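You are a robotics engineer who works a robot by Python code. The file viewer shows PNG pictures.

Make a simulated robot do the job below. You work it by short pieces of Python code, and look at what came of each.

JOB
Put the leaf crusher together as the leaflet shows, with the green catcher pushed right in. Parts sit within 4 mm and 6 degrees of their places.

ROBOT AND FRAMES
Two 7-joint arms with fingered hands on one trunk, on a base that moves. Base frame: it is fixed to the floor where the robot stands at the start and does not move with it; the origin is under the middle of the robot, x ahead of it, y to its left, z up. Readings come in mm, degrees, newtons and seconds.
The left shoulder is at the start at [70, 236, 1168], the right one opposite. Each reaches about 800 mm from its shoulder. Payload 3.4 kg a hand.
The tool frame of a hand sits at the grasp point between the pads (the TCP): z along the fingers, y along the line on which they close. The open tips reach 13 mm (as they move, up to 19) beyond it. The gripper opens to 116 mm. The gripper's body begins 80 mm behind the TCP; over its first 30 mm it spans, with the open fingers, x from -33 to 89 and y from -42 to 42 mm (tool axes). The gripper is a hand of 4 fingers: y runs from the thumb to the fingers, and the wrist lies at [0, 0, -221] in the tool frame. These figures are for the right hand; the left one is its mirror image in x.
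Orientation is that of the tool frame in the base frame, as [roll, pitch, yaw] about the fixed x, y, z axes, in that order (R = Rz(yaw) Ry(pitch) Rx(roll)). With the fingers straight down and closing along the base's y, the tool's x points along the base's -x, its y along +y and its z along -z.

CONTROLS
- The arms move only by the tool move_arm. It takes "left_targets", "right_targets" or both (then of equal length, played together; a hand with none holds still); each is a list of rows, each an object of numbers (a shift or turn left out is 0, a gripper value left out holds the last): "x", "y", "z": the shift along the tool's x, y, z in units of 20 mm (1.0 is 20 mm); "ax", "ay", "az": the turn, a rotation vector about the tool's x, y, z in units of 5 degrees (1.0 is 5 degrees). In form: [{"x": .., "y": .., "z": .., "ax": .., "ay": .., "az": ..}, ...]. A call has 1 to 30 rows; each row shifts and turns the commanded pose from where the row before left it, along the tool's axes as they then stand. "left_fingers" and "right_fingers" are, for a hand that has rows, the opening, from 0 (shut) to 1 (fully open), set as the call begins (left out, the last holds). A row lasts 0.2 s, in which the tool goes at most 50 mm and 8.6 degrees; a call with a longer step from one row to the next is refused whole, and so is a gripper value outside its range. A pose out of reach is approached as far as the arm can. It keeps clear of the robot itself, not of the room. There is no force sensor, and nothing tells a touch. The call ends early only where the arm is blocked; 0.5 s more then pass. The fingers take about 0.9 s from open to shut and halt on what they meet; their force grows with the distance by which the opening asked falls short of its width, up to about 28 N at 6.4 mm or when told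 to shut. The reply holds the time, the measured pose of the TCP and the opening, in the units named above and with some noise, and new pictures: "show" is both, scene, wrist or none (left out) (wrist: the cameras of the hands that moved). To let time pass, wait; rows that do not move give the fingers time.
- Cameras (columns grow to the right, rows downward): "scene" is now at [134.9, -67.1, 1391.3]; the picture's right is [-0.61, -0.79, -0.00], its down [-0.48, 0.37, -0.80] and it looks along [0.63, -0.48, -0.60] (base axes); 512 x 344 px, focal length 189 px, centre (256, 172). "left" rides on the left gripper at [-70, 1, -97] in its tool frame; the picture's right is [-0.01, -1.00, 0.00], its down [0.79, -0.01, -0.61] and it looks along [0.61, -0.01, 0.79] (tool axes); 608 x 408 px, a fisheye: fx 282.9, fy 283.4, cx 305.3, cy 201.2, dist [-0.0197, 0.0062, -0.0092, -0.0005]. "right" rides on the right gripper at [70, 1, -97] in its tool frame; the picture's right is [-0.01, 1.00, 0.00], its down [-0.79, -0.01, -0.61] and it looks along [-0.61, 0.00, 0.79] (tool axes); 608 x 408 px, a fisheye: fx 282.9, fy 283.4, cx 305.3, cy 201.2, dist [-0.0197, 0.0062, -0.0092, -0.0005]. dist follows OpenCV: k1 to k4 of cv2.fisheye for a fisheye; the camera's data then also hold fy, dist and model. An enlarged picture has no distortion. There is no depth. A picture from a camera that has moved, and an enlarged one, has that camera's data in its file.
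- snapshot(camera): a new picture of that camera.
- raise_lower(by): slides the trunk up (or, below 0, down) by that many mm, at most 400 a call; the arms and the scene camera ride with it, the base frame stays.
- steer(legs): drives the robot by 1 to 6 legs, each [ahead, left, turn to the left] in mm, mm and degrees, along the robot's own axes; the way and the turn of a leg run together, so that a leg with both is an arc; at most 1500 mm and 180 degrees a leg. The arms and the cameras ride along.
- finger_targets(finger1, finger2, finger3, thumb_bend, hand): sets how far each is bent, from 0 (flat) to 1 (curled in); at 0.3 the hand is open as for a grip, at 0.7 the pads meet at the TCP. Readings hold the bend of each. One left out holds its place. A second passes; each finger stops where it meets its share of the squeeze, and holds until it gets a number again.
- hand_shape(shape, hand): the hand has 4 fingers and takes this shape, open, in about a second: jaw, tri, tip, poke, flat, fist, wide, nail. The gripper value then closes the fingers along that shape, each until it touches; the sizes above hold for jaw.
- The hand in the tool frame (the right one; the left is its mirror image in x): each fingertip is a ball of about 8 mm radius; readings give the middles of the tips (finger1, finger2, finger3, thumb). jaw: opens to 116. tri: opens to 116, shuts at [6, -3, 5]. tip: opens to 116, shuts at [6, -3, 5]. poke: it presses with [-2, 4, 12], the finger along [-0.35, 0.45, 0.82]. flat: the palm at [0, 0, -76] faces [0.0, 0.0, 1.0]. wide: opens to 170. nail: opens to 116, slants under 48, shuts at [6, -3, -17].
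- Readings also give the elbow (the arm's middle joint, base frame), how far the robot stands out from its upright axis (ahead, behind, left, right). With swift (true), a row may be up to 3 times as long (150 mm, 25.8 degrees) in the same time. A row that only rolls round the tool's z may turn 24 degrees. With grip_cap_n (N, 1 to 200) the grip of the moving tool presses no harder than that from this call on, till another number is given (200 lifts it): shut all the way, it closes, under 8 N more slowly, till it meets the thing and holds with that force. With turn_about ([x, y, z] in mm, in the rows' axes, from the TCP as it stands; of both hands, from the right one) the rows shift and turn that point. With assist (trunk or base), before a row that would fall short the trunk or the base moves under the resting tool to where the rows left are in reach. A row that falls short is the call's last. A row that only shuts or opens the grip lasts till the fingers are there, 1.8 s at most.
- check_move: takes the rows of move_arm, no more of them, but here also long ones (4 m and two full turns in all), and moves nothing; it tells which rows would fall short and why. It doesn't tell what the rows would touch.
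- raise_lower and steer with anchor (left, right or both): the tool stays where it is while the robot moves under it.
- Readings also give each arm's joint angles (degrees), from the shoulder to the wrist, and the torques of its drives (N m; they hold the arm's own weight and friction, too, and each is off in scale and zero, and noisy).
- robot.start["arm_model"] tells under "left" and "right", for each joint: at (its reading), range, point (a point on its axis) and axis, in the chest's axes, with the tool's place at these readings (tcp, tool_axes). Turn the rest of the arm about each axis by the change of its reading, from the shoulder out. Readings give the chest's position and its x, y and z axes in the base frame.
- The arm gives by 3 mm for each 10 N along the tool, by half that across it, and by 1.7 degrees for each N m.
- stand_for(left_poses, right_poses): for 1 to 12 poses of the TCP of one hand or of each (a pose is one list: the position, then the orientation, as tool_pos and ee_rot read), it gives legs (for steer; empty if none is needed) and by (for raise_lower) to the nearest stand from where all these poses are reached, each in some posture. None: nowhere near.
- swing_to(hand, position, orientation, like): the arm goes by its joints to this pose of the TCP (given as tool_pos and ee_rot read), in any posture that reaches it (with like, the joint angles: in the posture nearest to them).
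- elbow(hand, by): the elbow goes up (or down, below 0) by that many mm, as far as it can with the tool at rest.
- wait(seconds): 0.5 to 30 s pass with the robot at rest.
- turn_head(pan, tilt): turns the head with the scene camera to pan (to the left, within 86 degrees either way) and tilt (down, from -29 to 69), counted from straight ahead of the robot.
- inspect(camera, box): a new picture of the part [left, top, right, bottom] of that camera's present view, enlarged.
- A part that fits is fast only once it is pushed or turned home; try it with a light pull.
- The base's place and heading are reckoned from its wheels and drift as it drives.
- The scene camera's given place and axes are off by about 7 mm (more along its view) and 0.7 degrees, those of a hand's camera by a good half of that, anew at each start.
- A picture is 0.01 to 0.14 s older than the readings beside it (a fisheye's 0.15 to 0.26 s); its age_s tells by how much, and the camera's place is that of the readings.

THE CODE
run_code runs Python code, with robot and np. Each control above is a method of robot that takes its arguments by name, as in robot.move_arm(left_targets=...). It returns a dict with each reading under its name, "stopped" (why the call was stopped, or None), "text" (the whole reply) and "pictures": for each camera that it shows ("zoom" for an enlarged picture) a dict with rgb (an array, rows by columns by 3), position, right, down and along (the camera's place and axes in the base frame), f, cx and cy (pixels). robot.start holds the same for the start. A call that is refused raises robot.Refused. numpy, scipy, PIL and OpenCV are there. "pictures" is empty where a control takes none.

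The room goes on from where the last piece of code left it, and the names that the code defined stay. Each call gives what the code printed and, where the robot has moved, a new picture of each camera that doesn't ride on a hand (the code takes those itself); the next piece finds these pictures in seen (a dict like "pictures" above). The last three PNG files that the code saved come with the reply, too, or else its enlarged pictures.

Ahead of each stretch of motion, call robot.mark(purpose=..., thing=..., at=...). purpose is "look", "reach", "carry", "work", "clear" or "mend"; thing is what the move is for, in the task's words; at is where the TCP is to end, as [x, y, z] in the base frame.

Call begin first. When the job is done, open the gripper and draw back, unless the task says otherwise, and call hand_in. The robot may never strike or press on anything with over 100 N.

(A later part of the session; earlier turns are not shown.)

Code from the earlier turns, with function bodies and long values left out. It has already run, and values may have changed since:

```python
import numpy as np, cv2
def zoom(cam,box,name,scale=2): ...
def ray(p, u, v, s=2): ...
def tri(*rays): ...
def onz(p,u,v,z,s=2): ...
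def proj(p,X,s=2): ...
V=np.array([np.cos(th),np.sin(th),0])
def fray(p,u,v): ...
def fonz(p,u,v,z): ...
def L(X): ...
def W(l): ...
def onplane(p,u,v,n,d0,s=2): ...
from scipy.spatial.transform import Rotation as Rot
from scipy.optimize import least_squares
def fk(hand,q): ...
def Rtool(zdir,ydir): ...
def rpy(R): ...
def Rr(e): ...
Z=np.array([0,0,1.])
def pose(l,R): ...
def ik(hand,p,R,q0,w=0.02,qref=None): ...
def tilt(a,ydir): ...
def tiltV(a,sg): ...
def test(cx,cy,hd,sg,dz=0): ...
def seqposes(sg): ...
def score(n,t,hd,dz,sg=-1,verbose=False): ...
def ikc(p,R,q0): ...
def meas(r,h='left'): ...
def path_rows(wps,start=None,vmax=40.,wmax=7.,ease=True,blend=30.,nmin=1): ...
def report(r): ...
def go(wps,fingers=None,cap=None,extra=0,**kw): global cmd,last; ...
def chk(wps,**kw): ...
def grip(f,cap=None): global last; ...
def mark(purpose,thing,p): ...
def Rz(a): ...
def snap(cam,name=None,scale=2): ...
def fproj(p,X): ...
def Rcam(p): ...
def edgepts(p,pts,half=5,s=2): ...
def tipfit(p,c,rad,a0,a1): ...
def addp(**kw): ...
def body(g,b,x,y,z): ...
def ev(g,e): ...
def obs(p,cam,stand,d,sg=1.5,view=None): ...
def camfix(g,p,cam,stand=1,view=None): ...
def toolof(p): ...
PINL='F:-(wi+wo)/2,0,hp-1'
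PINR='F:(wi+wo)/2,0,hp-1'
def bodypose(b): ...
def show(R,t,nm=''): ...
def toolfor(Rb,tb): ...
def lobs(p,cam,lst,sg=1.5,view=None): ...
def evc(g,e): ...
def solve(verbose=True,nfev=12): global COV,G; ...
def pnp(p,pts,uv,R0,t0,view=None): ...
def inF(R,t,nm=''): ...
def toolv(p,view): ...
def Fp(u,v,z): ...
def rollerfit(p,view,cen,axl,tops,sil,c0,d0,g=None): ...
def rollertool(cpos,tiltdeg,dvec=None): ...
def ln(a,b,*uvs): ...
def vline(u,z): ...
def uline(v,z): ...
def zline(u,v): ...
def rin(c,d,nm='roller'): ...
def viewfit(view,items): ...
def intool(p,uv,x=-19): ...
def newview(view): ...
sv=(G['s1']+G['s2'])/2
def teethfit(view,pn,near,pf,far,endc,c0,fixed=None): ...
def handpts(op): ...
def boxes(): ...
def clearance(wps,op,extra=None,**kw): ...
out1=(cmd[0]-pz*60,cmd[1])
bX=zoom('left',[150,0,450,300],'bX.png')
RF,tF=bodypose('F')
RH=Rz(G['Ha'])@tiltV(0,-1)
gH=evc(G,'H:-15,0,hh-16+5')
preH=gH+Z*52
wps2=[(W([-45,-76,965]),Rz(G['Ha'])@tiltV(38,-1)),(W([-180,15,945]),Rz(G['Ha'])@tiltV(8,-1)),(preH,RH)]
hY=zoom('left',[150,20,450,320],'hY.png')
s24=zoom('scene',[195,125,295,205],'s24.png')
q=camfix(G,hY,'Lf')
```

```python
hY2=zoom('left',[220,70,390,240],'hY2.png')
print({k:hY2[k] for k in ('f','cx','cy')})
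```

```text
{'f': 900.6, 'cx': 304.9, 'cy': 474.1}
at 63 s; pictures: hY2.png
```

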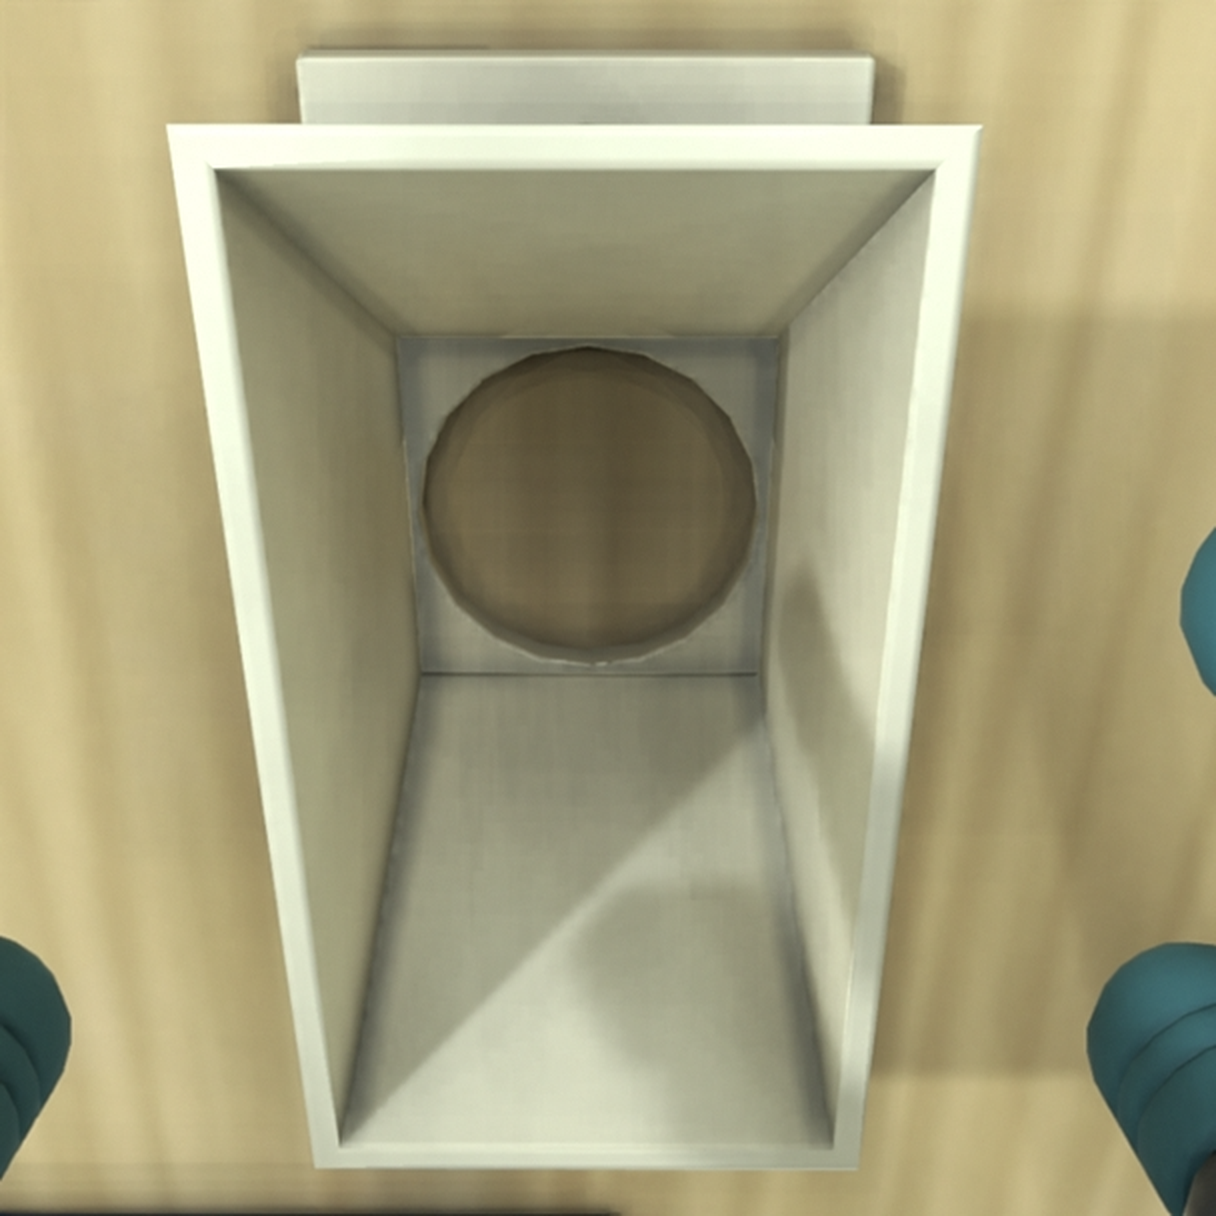

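```python
addp(hbw=(20,4),hbd=(20,4));newview('w_Y')
obs(hY2,'Lf',1,{'H:-hw,-hd,hh':(166,124),'H:-hw,hd,hh':(983,125),'H:hw,hd,hh':(859,1170),'H:hw,-hd,hh':(314,1168),'H:-hpw,-hpd,hpt':(296,57),'H:-hpw,hpd,hpt':(875,57),'H:-hbw,-hbd,hpt':(398,337),'H:-hbw,hbd,hpt':(779,338),'H:hbw,hbd,hpt':(757,674),'H:hbw,-hbd,hpt':(422,673)},2,view='w_Y')
obs(hY,'Lf',1,{'F:-pa+.4,pb-.4,pt-.4':(642,918),'F:-wo+.3,wc-.3,pt':(604,985),'F:pa-.4,pb-.4,pt-.4':(640,1153)},2,view='w_Y')
lobs(hY,'Lf',ln('F:-pa,-pb,.6','F:-pa,pb,.6',(360,889),(620,891))+ln(*vline('-wo+.2','h1'),(400,1168),(560,1168)),1.5,view='w_Y')
obs(s24,'S',1,{'H:hw,-hd,hh':(374,274),'H:hw,hd,hh':(428,194),'H:hho,0,hpt':(385,305),'H:hpw,-hpd,hpt':(381,347),'H:-hpw,-hpd,hpt':(206,306),PINL:(566,256),PINR:(746,293)},1.5,view='w_s24')
solve(verbose=False)
print({k:(round(float(G[k]),2),round(float(COV[k]),2)) for k in 'zm Fu Fv Fa wi wo h2 hp Hu Hv Ha hw hd hh hpw hpd hpt hho hbw hbd w_Y0 w_Y1 w_Y2'.split()})
tp,tR=toolv(hY2,'w_Y');cmd=[tp,tR];print(L(tp))
RH=Rz(G['Ha'])@tiltV(0,-1)
gH=evc(G,'H:-17,0,hh-15+5');print(L(gH))
mark("reach","hopper",gH)
r=go([(gH,RH)],vmax=20)
hZ=zoom('left',[180,30,430,320],'hZ.png')
s25=zoom('scene',[198,130,246,175],'s25.png')
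print(L(toolof(hZ)[0]))
```

```text
{'zm': (809.5, 0.72), 'Fu': (-2.56, 0.39), 'Fv': (-3.25, 0.35), 'Fa': (1.12, 0.09), 'wi': (31.33, 0.09), 'wo': (42.77, 0.11), 'h2': (110.95, 0.37), 'hp': (122.18, 0.43), 'Hu': (-194.31, 0.51), 'Hv': (52.91, 0.55), 'Ha': (1.11, 0.13), 'hw': (52.93, 0.18), 'hd': (29.51, 0.12), 'hh': (53.66, 0.36), 'hpw': (46.99, 0.18), 'hpd': (27.84, 0.15), 'hpt': (3.45, 0.37), 'hho': (37.07, 0.39), 'hbw': (20.06, 0.14), 'hbd': (20.03, 0.13), 'w_Y0': (-1.06, 0.76), 'w_Y1': (0.85, 0.59), 'w_Y2': (0.09, 0.5)}
[-208.5   53.4  902.5]
[-211.3   52.6  853.2]
t 64.4 stopped None | local [-211.7   51.4  852. ] cmd [-211.3   52.6  853.2] | rot err [ 0.2 -0.3  0.1]
open 79.2 tips [[-19.6, 47.1, 5.1], [18.5, 46.8, 5.0], [19.4, -46.8, 5.4], [-17.8, -47.5, 4.4]] bend [0.43, 0.43, 0.43, 0.42]
q [77.9, 50.5, -86.4, 45.7, -92.0, 79.9, 7.9] tau [12.36, 2.07, 4.33, -0.4, 0.0, -0.02, -0.03] elbow [-211.  -259.  1130.7] chest [177.5, -236.6, 1170.6]
[-211.    50.1  852.6]
at 64 s; pictures: scene, hZ.png, s25.png
```

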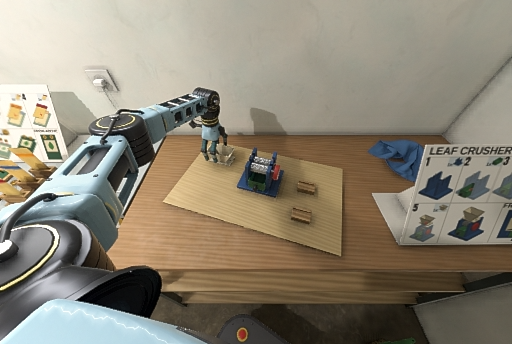

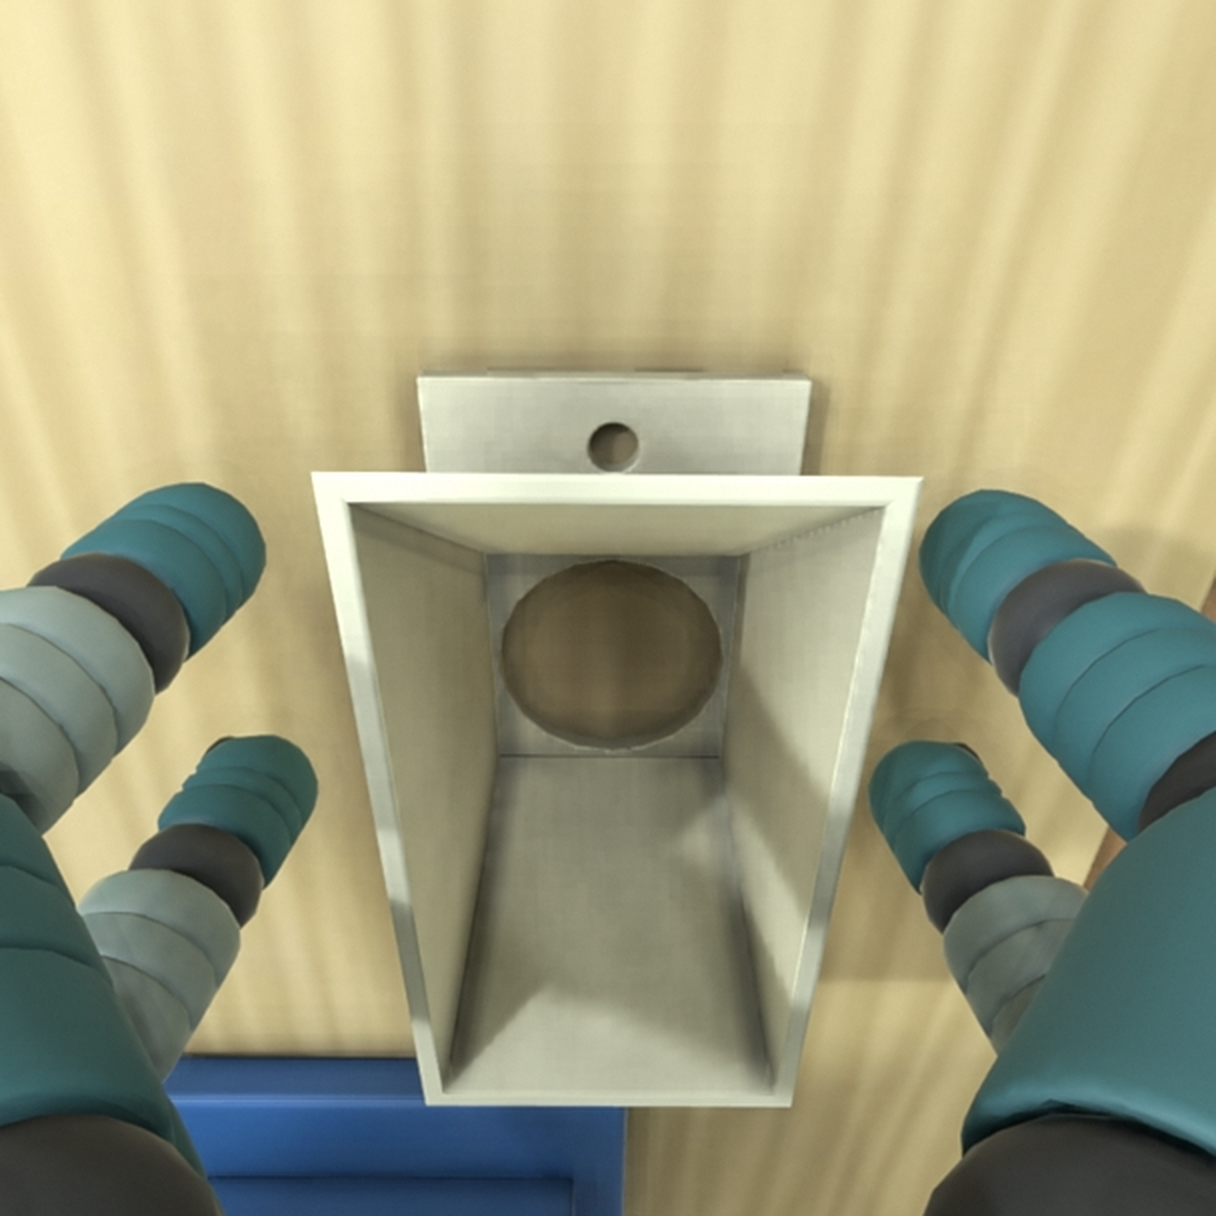

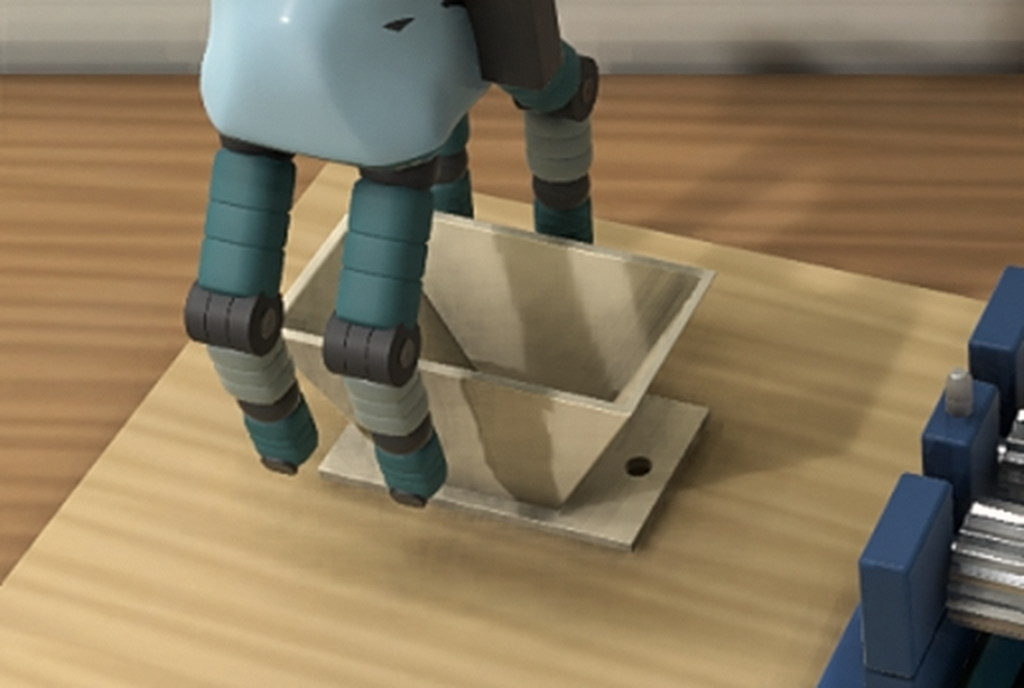

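```python
newview('w_Z')
obs(hZ,'Lf',1,{'H:-hw,-hd,hh':(311,471),'H:-hw,hd,hh':(923,477),'H:hw,hd,hh':(791,1107),'H:hw,-hd,hh':(425,1104),'H:-hpw,-hpd,hpt':(417,377),'H:-hpw,hpd,hpt':(811,379),'H:-hbw,-hbd,hpt':(485,553),'H:-hbw,hbd,hpt':(741,556),'H:hbw,hbd,hpt':(719,757),'H:hbw,-hbd,hpt':(499,755),'H:-hho,0,hpt':(613.5,447)},1.5,view='w_Z')
obs(s25,'S',1,{'H:hw,-hd,hh':(630,414),'H:hw,hd,hh':(717,271),'H:hho,0,hpt':(638,466),'H:hpw,-hpd,hpt':(632,544),'H:-hpw,-hpd,hpt':(318,469),'H:hpw,hpd,hpt':(710,406),PINL:(958,375)},2,view='w_s25')
rows,end,pts=path_rows([(cmd[0]+V*2.1,cmd[1])],ease=False)
r=robot.move_arm(left_targets=rows+[dict(x=0.)]*3,left_fingers=0,grip_cap_n=14);last=r;cmd=list(end);report(r)
h1_=zoom('left',[180,30,430,320],'h1.png')
solve(verbose=False)
print({k:(round(float(G[k]),2),round(float(COV[k]),2)) for k in 'zm Fu Fv Fa wi wo h2 hp Hu Hv Ha hw hd hh hpw hpd hpt hho hbw hbd'.split()})
q=camfix(G,hZ,'Lf',1,'w_Z');zz=G['zm']+G['hpt'];print('hole dia',np.linalg.norm(onz(q,588,447,zz)-onz(q,639,447,zz)))
```

```text
t 65.8 stopped None | local [-210.3   54.6  852.5] cmd [-211.3   54.7  853.2] | rot err [ 0.2 -0.3  0.1]
open 52.3 tips [[-18.3, 35.0, 3.8], [19.3, 35.1, 5.3], [18.9, -34.9, 5.7], [-19.4, -34.3, 4.8]] bend [0.51, 0.51, 0.52, 0.53]
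q [78.0, 49.2, -86.4, 43.4, -92.0, 80.0, 6.8] tau [12.87, 2.86, 4.16, 0.01, -0.07, -0.02, 0.02] elbow [-208.3 -256.4 1130. ] chest [177.7, -236.7, 1170.6]
{'zm': (809.72, 0.69), 'Fu': (-2.55, 0.39), 'Fv': (-3.28, 0.34), 'Fa': (1.12, 0.09), 'wi': (31.3, 0.08), 'wo': (42.73, 0.1), 'h2': (110.83, 0.36), 'hp': (122.07, 0.41), 'Hu': (-194.06, 0.47), 'Hv': (52.78, 0.5), 'Ha': (1.12, 0.11), 'hw': (52.87, 0.15), 'hd': (29.46, 0.1), 'hh': (53.59, 0.35), 'hpw': (46.97, 0.15), 'hpd': (27.78, 0.12), 'hpt': (3.53, 0.35), 'hho': (37.1, 0.22), 'hbw': (20.04, 0.11), 'hbd': (20.04, 0.1)}
hole dia 7.4830534606231875
at 66 s; pictures: scene, h1.png
```

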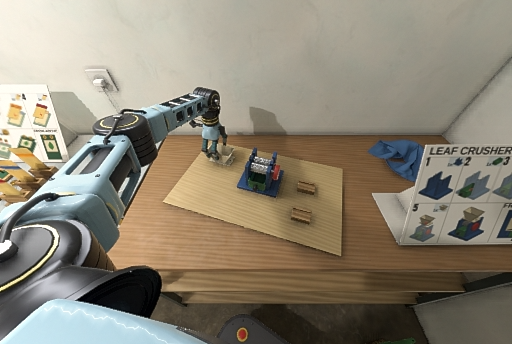

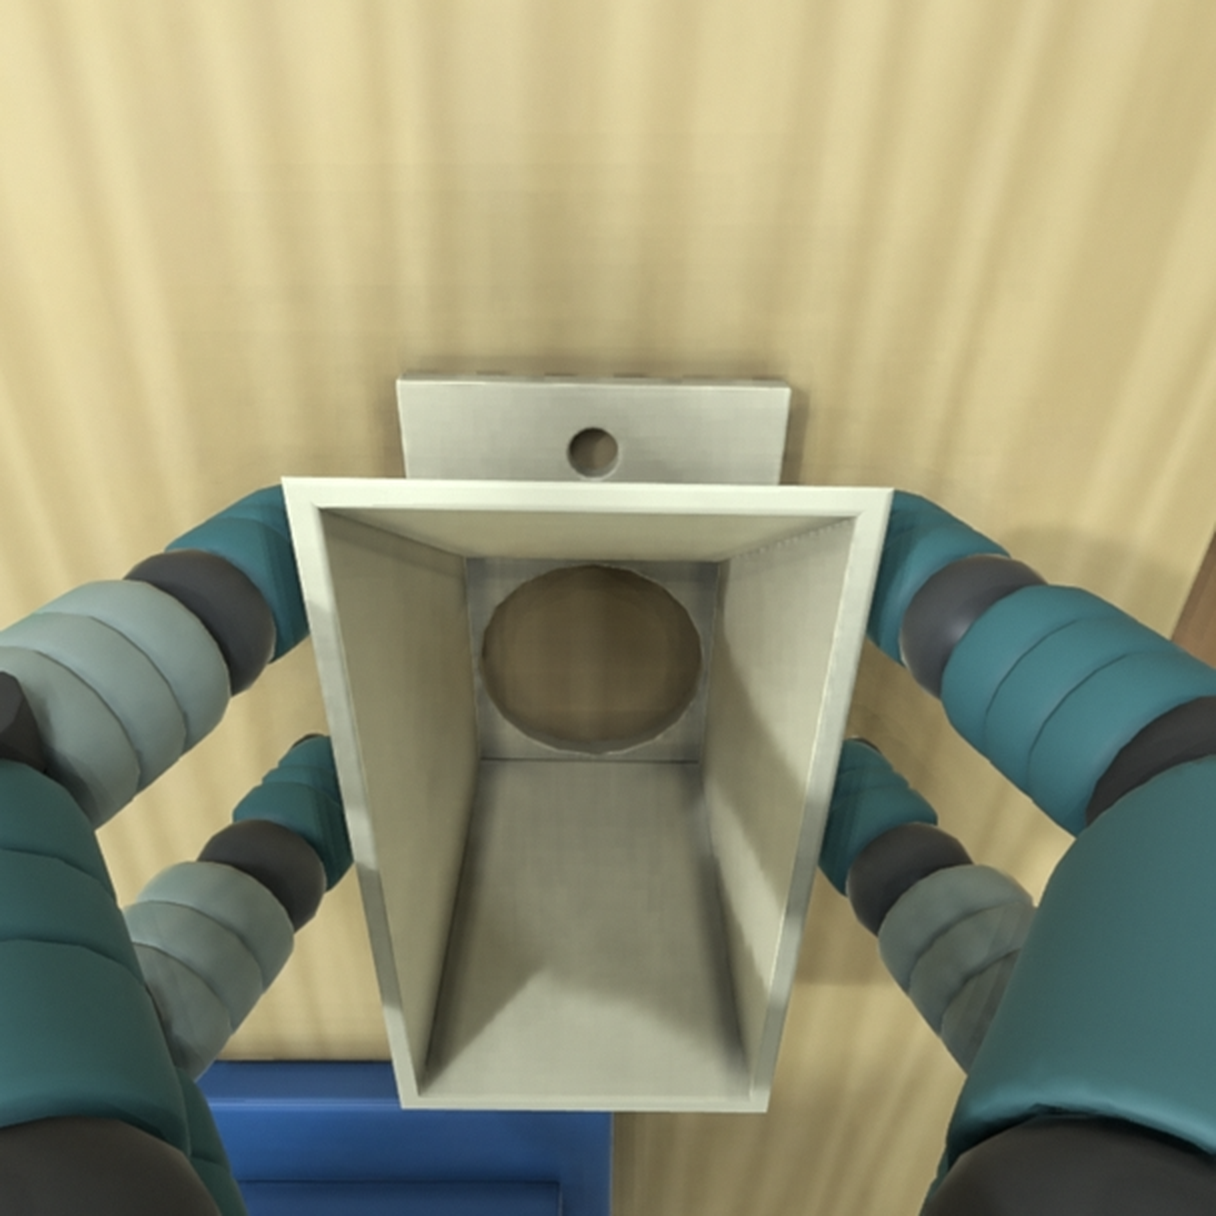

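```python
g=G
HP=[(-g['hw'],-g['hd'],g['hh']),(-g['hw'],g['hd'],g['hh']),(g['hw'],g['hd'],g['hh']),(g['hw'],-g['hd'],g['hh']),(-g['hpw'],-g['hpd'],g['hpt']),(-g['hpw'],g['hpd'],g['hpt']),(-g['hbw'],-g['hbd'],g['hpt']),(-g['hbw'],g['hbd'],g['hpt']),(g['hbw'],g['hbd'],g['hpt']),(g['hbw'],-g['hbd'],g['hpt']),(-g['hho'],0,g['hpt'])]
R0,t0=bodypose('H')
R5,t5,f=pnp(h1_,HP,[(281,476),(894,488),(767,1112),(401,1108),(396,379),(791,387),(466,557),(720,562),(699,763),(481,759),(593.5,452)],R0,t0)
show(R5,t5,'hopper');print(f)
tp,tR=toolof(h1_);inR,inT=tR.T@R5,tR.T@(t5-tp);print(inT,np.degrees(Rot.from_matrix(inR).as_rotvec()))
cmd=[tp,tR]
RF,tF=bodypose('F')
w0=toolfor(R5,t5+Z*40)
w1=toolfor(RF,Fp(-150,35,135))
w2=toolfor(RF,Fp(-55,6,149))
w3=toolfor(RF,Fp(0,0,135))
hx=np.array([list(inT+inR@np.array([x,y,0]))+[0] for x in np.linspace(-47,47,20) for y in np.linspace(-28,28,11)])
clearance([w0,w1,w2,w3],53,extra=hx,vmax=30)
e,pts=chk([w0,w1,w2,w3],vmax=30)
```

```text
hopper pos [-192.94, 53.8, 810.11] rot(u,v,z) [-0.04, -0.24, 0.52]
[-0.1 -0.   0.2 -0.4 -0.7  0.7  0.2  0.7  0.4  1.2  0.3  1.1 -1.  -0.5
 -0.3 -0.9  1.4 -1.8 -0.7 -1.1  0.2  0.7]
[19.3  0.9 42.3] [-179.9   -1.1    0.7]
([-212.0, 54.0, 865.0], (99.6, 'wallL'))
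([-212.0, 54.0, 888.0], (99.6, 'wallL'))
([-210.0, 53.0, 915.0], (97.2, 'wallL'))
([-201.0, 46.0, 945.0], (88.8, 'wallL'))
([-189.0, 38.0, 970.0], (76.8, 'wallL'))
([-174.0, 30.0, 986.0], (66.2, 'pinL'))
([-156.0, 22.0, 992.0], (50.1, 'pinL'))
([-130.0, 14.0, 997.0], (31.0, 'pinL'))
([-101.0, 6.0, 1000.0], (25.0, 'pinL'))
([-73.0, 2.0, 1001.0], (26.3, 'pinL'))
([-47.0, -1.0, 996.0], (22.2, 'pinL'))
([-29.0, -3.0, 990.0], (16.0, 'pinR'))
([-21.0, -3.0, 987.0], (12.9, 'pinL'))
13 rows every row is in reach
left fingertips at the last pose, as now bent (base frame): [[729.0, -433.0, 982.0], [706.0, -463.0, 981.0], [761.0, -504.0, 982.0], [784.0, -474.0, 982.0]]
at 66 s; pictures: scene
```

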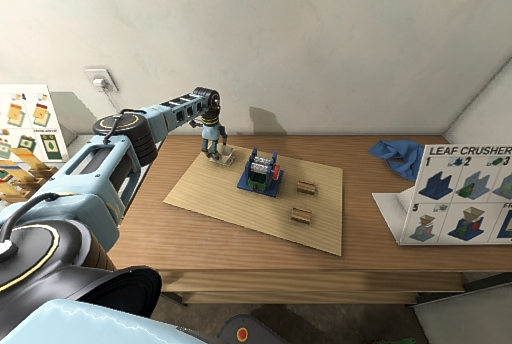

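```python
mark("carry","hopper",toolfor(RF,Fp(0,0,G['h2']))[0])
w3=toolfor(RF,Fp(0,0,133))
r=go([w0,w1,w2,w3],vmax=30)
h2_=zoom('left',[180,30,430,320],'h2.png')
h2b=zoom('left',[225,45,385,205],'h2b.png')
s26=zoom('scene',[238,128,292,182],'s26.png')
print(L(toolof(h2_)[0]))
```

```text
t 69.2 stopped None | local [-20.6  -2.5 985. ] cmd [-21.5  -2.9 985.2] | rot err [-0.2 -0.4 -0.1]
open 48.5 tips [[-19.5, 33.4, 5.3], [18.9, 33.9, 4.8], [19.1, -30.9, 5.3], [-17.3, -31.9, 4.0]] bend [0.53, 0.52, 0.54, 0.53]
q [92.5, 48.6, -86.1, 81.0, -90.4, 95.8, 45.6] tau [12.76, -0.01, 6.53, -0.25, -0.06, 0.0, 0.01] elbow [-206.3 -248.  1179.6] chest [177.3, -236.6, 1170.9]
[-20.9  -2.8 984.5]
at 69 s; pictures: scene, h2.png, h2b.png, s26.png
```

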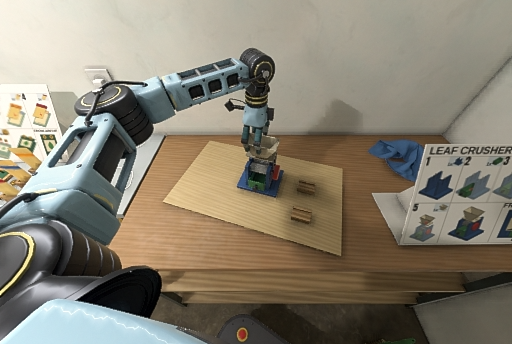

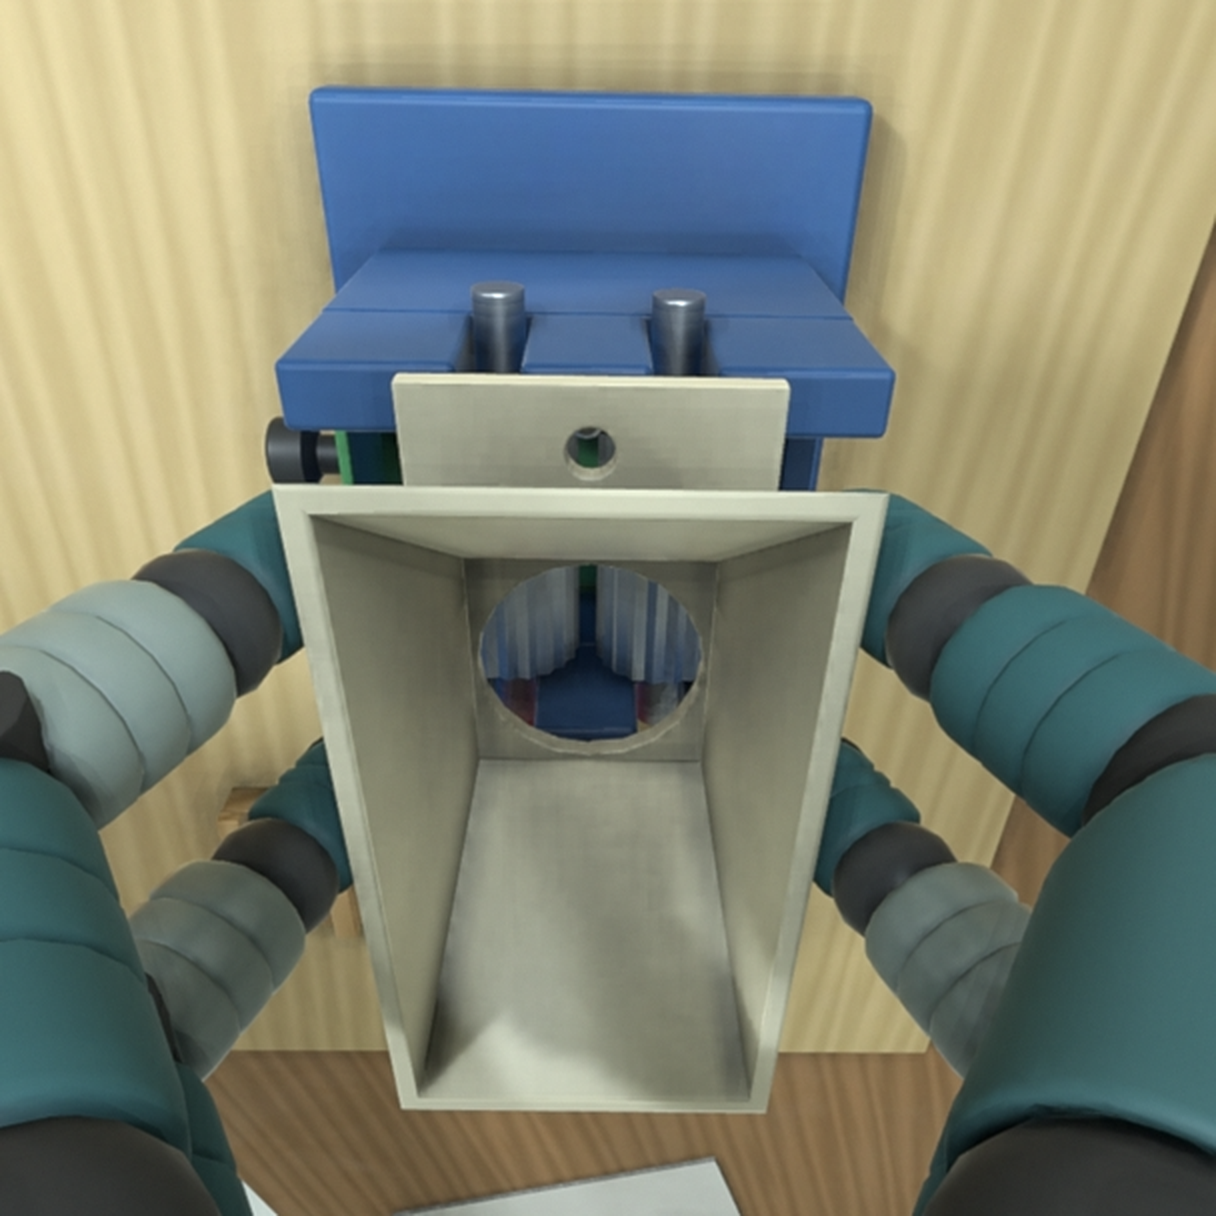

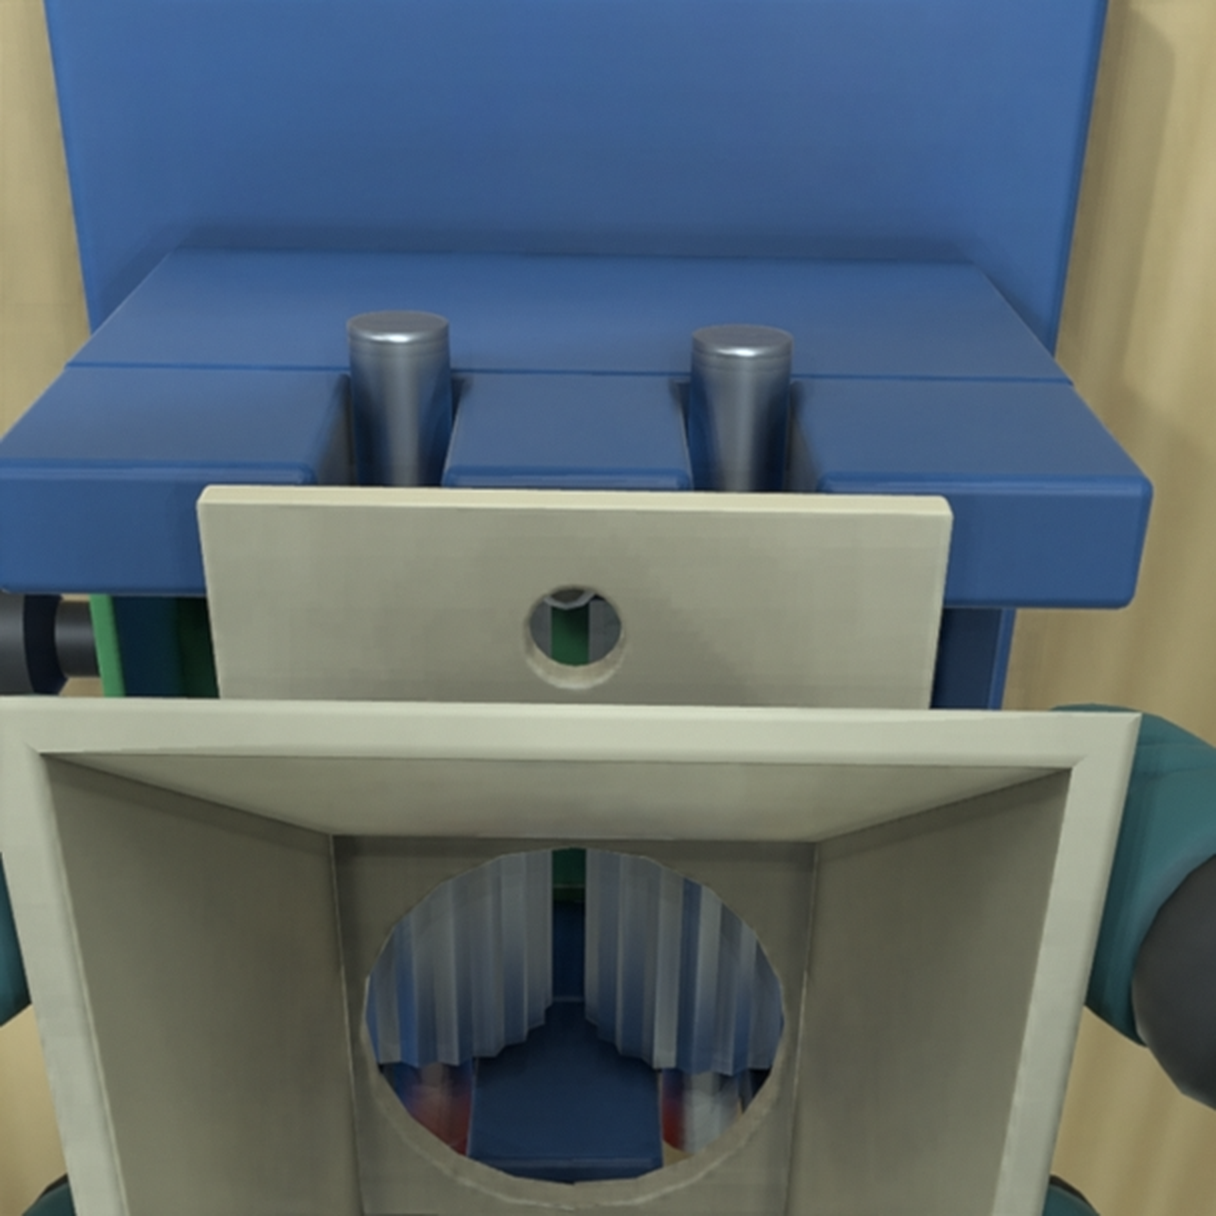

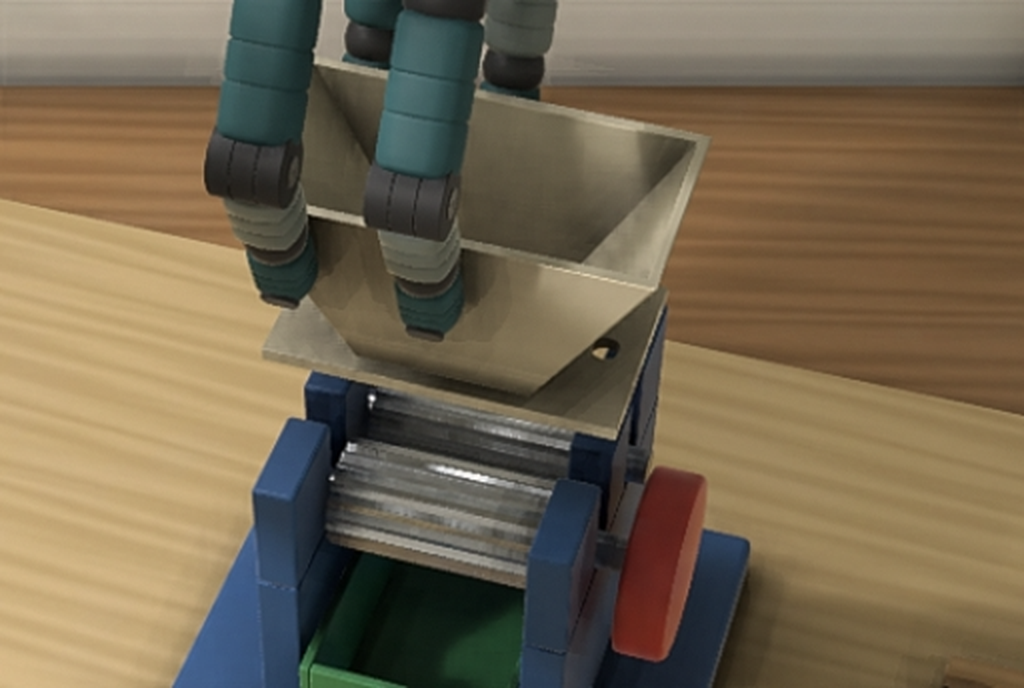

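```python
ln2b=ln(*vline('-wi-.2','h2-.2'),(50,593),(180,596),(1000,607),(1100,608))+ln(*vline('-wo+.3','h2-.3'),(50,470),(280,473),(560,478),(900,484),(1100,487))+ln(*vline('-wo+.2','h1'),(120,366),(300,370),(560,374),(900,380),(1040,382))+ln(*uline('wc-.2','h2-.2'),(1151,510),(1135,595))+ln(*zline('-wo+.2','wc-.2'),(985,275),(1135,465))+ln(*zline('-wo+.2','-wc+.2'),(165,262),(10,430))+ln(*vline('wi+.2','h1'),(568,999))+ln(*zline('wi+.2','-s1+.2'),(475,1080),(469,1150))+ln(*zline('wi+.2','s1-.2'),(660,1080),(662,1150))+ln('F:-pa,-pb+.2,pt-.2','F:pa,-pb+.2,pt-.2',(46,10),(89,320))+ln('F:-pa,pb-.2,pt-.2','F:pa,pb-.2,pt-.2',(1106,10),(1057,340))
ln2=ln('F:-pa,-pb,.6','F:-pa,pb,.6',(340,87),(850,98))+ln(*uline('-wc+.2','h2-.2'),(277,375),(285,422))
viewfit('w_2',[(h2b,{},ln2b),(h2_,{},ln2)])
def pnp2(items,R0,t0,view):
    qs=[camfix(G,p,'Lf',1,view) for p,_,_ in items]
    def res(x):
        R=Rot.from_rotvec(x[3:]).as_matrix()@R0
        return np.concatenate([proj(q,t0+x[:3]+R@np.array(a))-b for q,(p,pts,uv) in zip(qs,items) for a,b in zip(pts,uv)])
    s=least_squares(res,np.zeros(6),x_scale=[1,1,1,.01,.01,.01])
    return Rot.from_rotvec(s.x[3:]).as_matrix()@R0,t0+s.x[:3],s.fun
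R6,t6,f=pnp2([(h2_,HP,[(271,484),(888,492),(766,1113),(401,1108),(392,381),(789,387),(463,557),(717,562),(700,762),(479,759),(590,453)]),(h2b,[HP[1],HP[4],HP[5],HP[6],HP[7],HP[10]],[(1141,714),(197,503),(952,515),(331,834),(817,842),(576,636)])],RF,Fp(0,0,133),'w_2')
inF(R6,t6,'hopper');print(f)
RF,tF=bodypose('F')
for sx in (-1,1): print('hole',RF.T@(t6+R6@np.array([sx*G['hho'],0,0])-tF))
q=camfix(G,s26,'S')
for nm,a,uv in [('rim FR',(g['hw'],-g['hd'],g['hh']),(658,290)),('rim BR',(g['hw'],g['hd'],g['hh']),(711,137)),('hole',(g['hho'],0,g['hpt']),(605,349)),('pl FR',(g['hpw'],-g['hpd'],g['hpt']),(616,431)),('pl FL',(-g['hpw'],-g['hpd'],g['hpt']),(262,348))]: print(nm,np.array(uv)-proj(q,t6+R6@np.array(a)))
for e,uv in [('F:-wo,-wc,h2',(252,490)),('F:-wi,-wc,h2',(295,499)),('F:wi,-wc,h2',(529,558)),('F:wo,-wc,h2',(573,568)),('F:-wo,-s2,h2',(289,417)),('F:wo,-s2,h2',(602,487))]: print(e,np.array(uv)-proj(q,evc(G,e)))
q=camfix(G,h2b,'Lf',1,'w_2');print('pin',proj(q,evc(G,'F:-(wi+wo)/2,0,hp')),proj(q,evc(G,'F:-(wi+wo)/2+1.9,0,hp')),proj(q,evc(G,'F:-(wi+wo)/2+3.1,0,hp-2.5')))
```

```text
view [1.65, 1.1, 0.96, -0.13, 0.01, -0.02] res [-0.3  0.3 -0.2 -0.5  0.6  0.3  0.6  0.9  0.8 -1.4 -0.9 -1.1 -0.9 -1.1
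 -0.3 -0.4  0.1  1.4 -1.4 -0.5 -0.1  1.6  1.5 -1.9 -1.2  0.2  0.5  0.3
 -0.2  0.2  0.4 -0.1  0.2  1.1  0.7  0.6 -0.6  0.  -0.1]
hopper in frame: pos [-1.22, 0.96, 133.88] rot [0.69, 0.47, 0.2]
[ 0.7  0.1  0.7  1.5 -0.7  0.4 -0.2  1.1 -0.   0.6  0.2  0.9 -0.5  0.6
  1.1 -0.6  0.  -0.9  0.6 -1.   0.6  0.5 -0.6 -0.6  0.8 -1.9 -0.5 -1.9
  0.5  1.  -0.3  0.3 -1.2  1.4]
hole [-38.3   0.8 134.2]
hole [ 35.9   1.1 133.6]
rim FR [8.1 3.8]
rim BR [4.8 2.8]
hole [2.9 3.1]
pl FR [3.4 3.7]
pl FL [ 3.9 -0.3]
F:-wo,-wc,h2 [ 2.5 -0.5]
F:-wi,-wc,h2 [ 3.8 -1.2]
F:wi,-wc,h2 [3.7 3.4]
F:wo,-wc,h2 [3.8 3.2]
F:-wo,-s2,h2 [1.  2.7]
F:wo,-s2,h2 [3.  2.8]
pin [566.7 584. ] [566.6 606.3] [566.9 609.8]
at 69 s; pictures: none, as the robot has not moved
```

```python
tp,tR=toolv(h2_,'w_2');inR,inT=tR.T@R6,tR.T@(t6-tp);cmd=[tp,tR]
r=go([toolfor(RF,Fp(0,0,124.5))],vmax=3.5,ease=False,extra=1)
h3_=zoom('left',[180,30,430,320],'h3.png')
h3b=zoom('left',[225,45,385,205],'h3b.png')
s27=zoom('scene',[252,143,284,175],'s27.png')
print(L(toolof(h3_)[0]))
```

```text
t 70.2 stopped None | local [-21.2  -3.4 976.2] cmd [-21.7  -2.5 976.1] | rot err [ 0.2 -0.6  0.2]
open 48.5 tips [[-19.5, 33.4, 5.3], [18.9, 33.9, 4.8], [19.1, -30.9, 5.3], [-17.3, -31.9, 4.0]] bend [0.53, 0.52, 0.54, 0.53]
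q [91.4, 48.6, -86.3, 80.8, -90.5, 94.9, 45.4] tau [12.77, 0.85, 6.36, -0.14, -0.09, -0.04, 0.0] elbow [-203.  -252.4 1173.9] chest [177.4, -236.6, 1170.9]
[-22.1  -1.9 975.5]
at 70 s; pictures: scene, h3.png, h3b.png, s27.png
```

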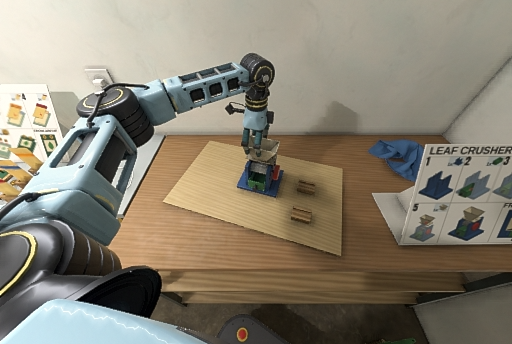

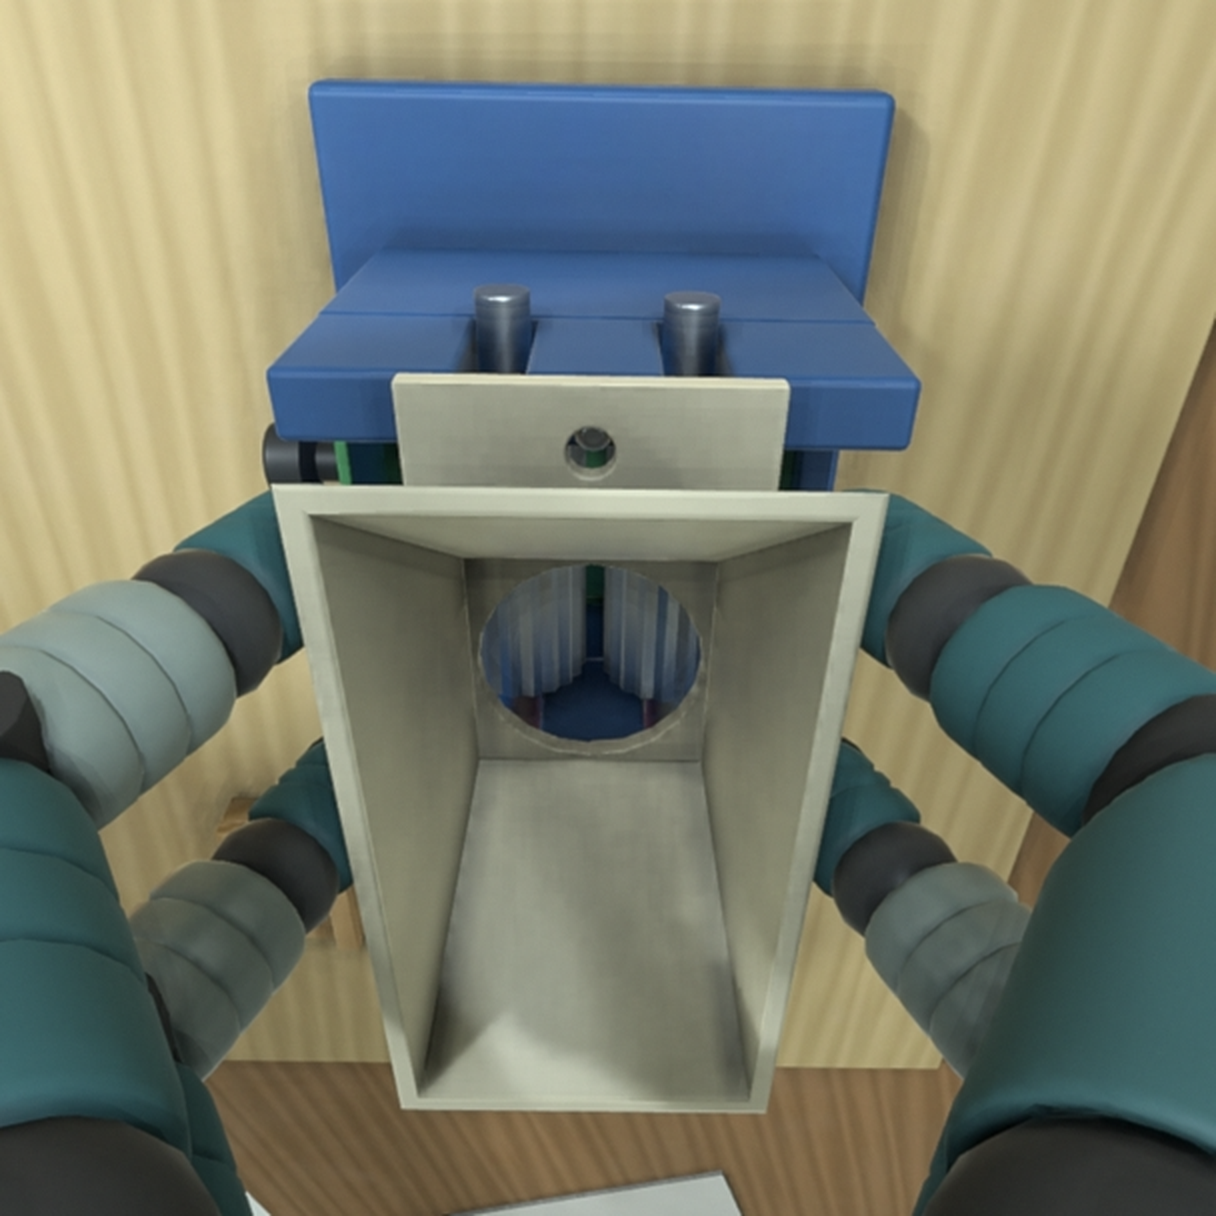

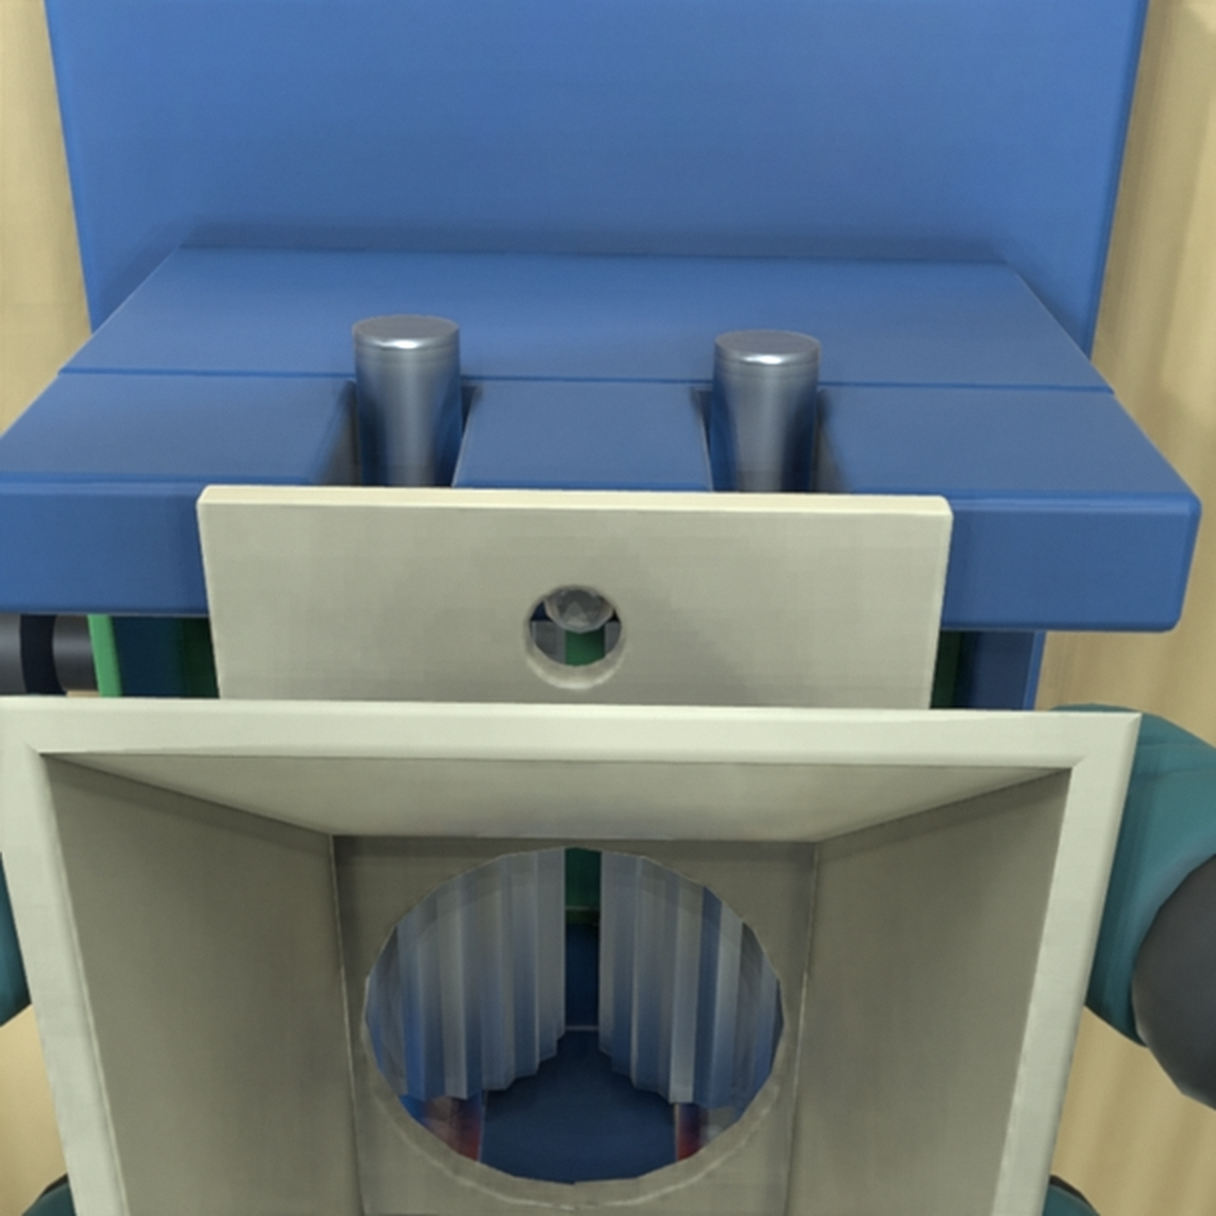

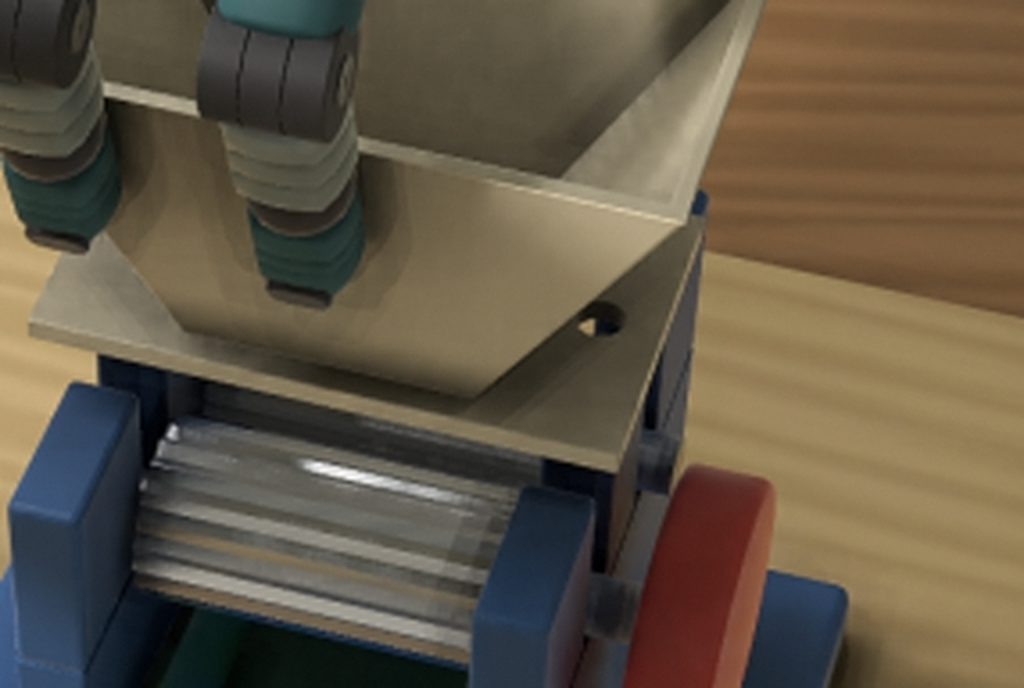

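```python
r=go([toolfor(RF,Fp(0,0.2,109.8))],vmax=3,extra=1)
h4_=zoom('left',[180,30,430,320],'h4.png')
h4b=zoom('left',[225,45,385,205],'h4b.png')
s28=zoom('scene',[252,143,284,175],'s28.png')
print(L(toolof(h4_)[0]))
```

```text
t 72.2 stopped None | local [-19.7  -3.  963.3] cmd [-21.7  -2.3 961.4] | rot err [ 0.  -0.3  0.1]
open 48.5 tips [[-19.5, 33.4, 5.3], [18.9, 33.9, 4.8], [19.1, -30.9, 5.3], [-17.3, -31.9, 4.0]] bend [0.53, 0.52, 0.54, 0.53]
q [90.0, 48.7, -86.6, 80.9, -91.0, 93.3, 45.3] tau [9.54, 0.63, 4.73, -0.28, 0.28, -0.06, -0.05] elbow [-204.  -250.8 1169.8] chest [177.7, -237.2, 1170.4]
[-21.4  -2.9 962.3]
at 72 s; pictures: scene, h4.png, h4b.png, s28.png
```

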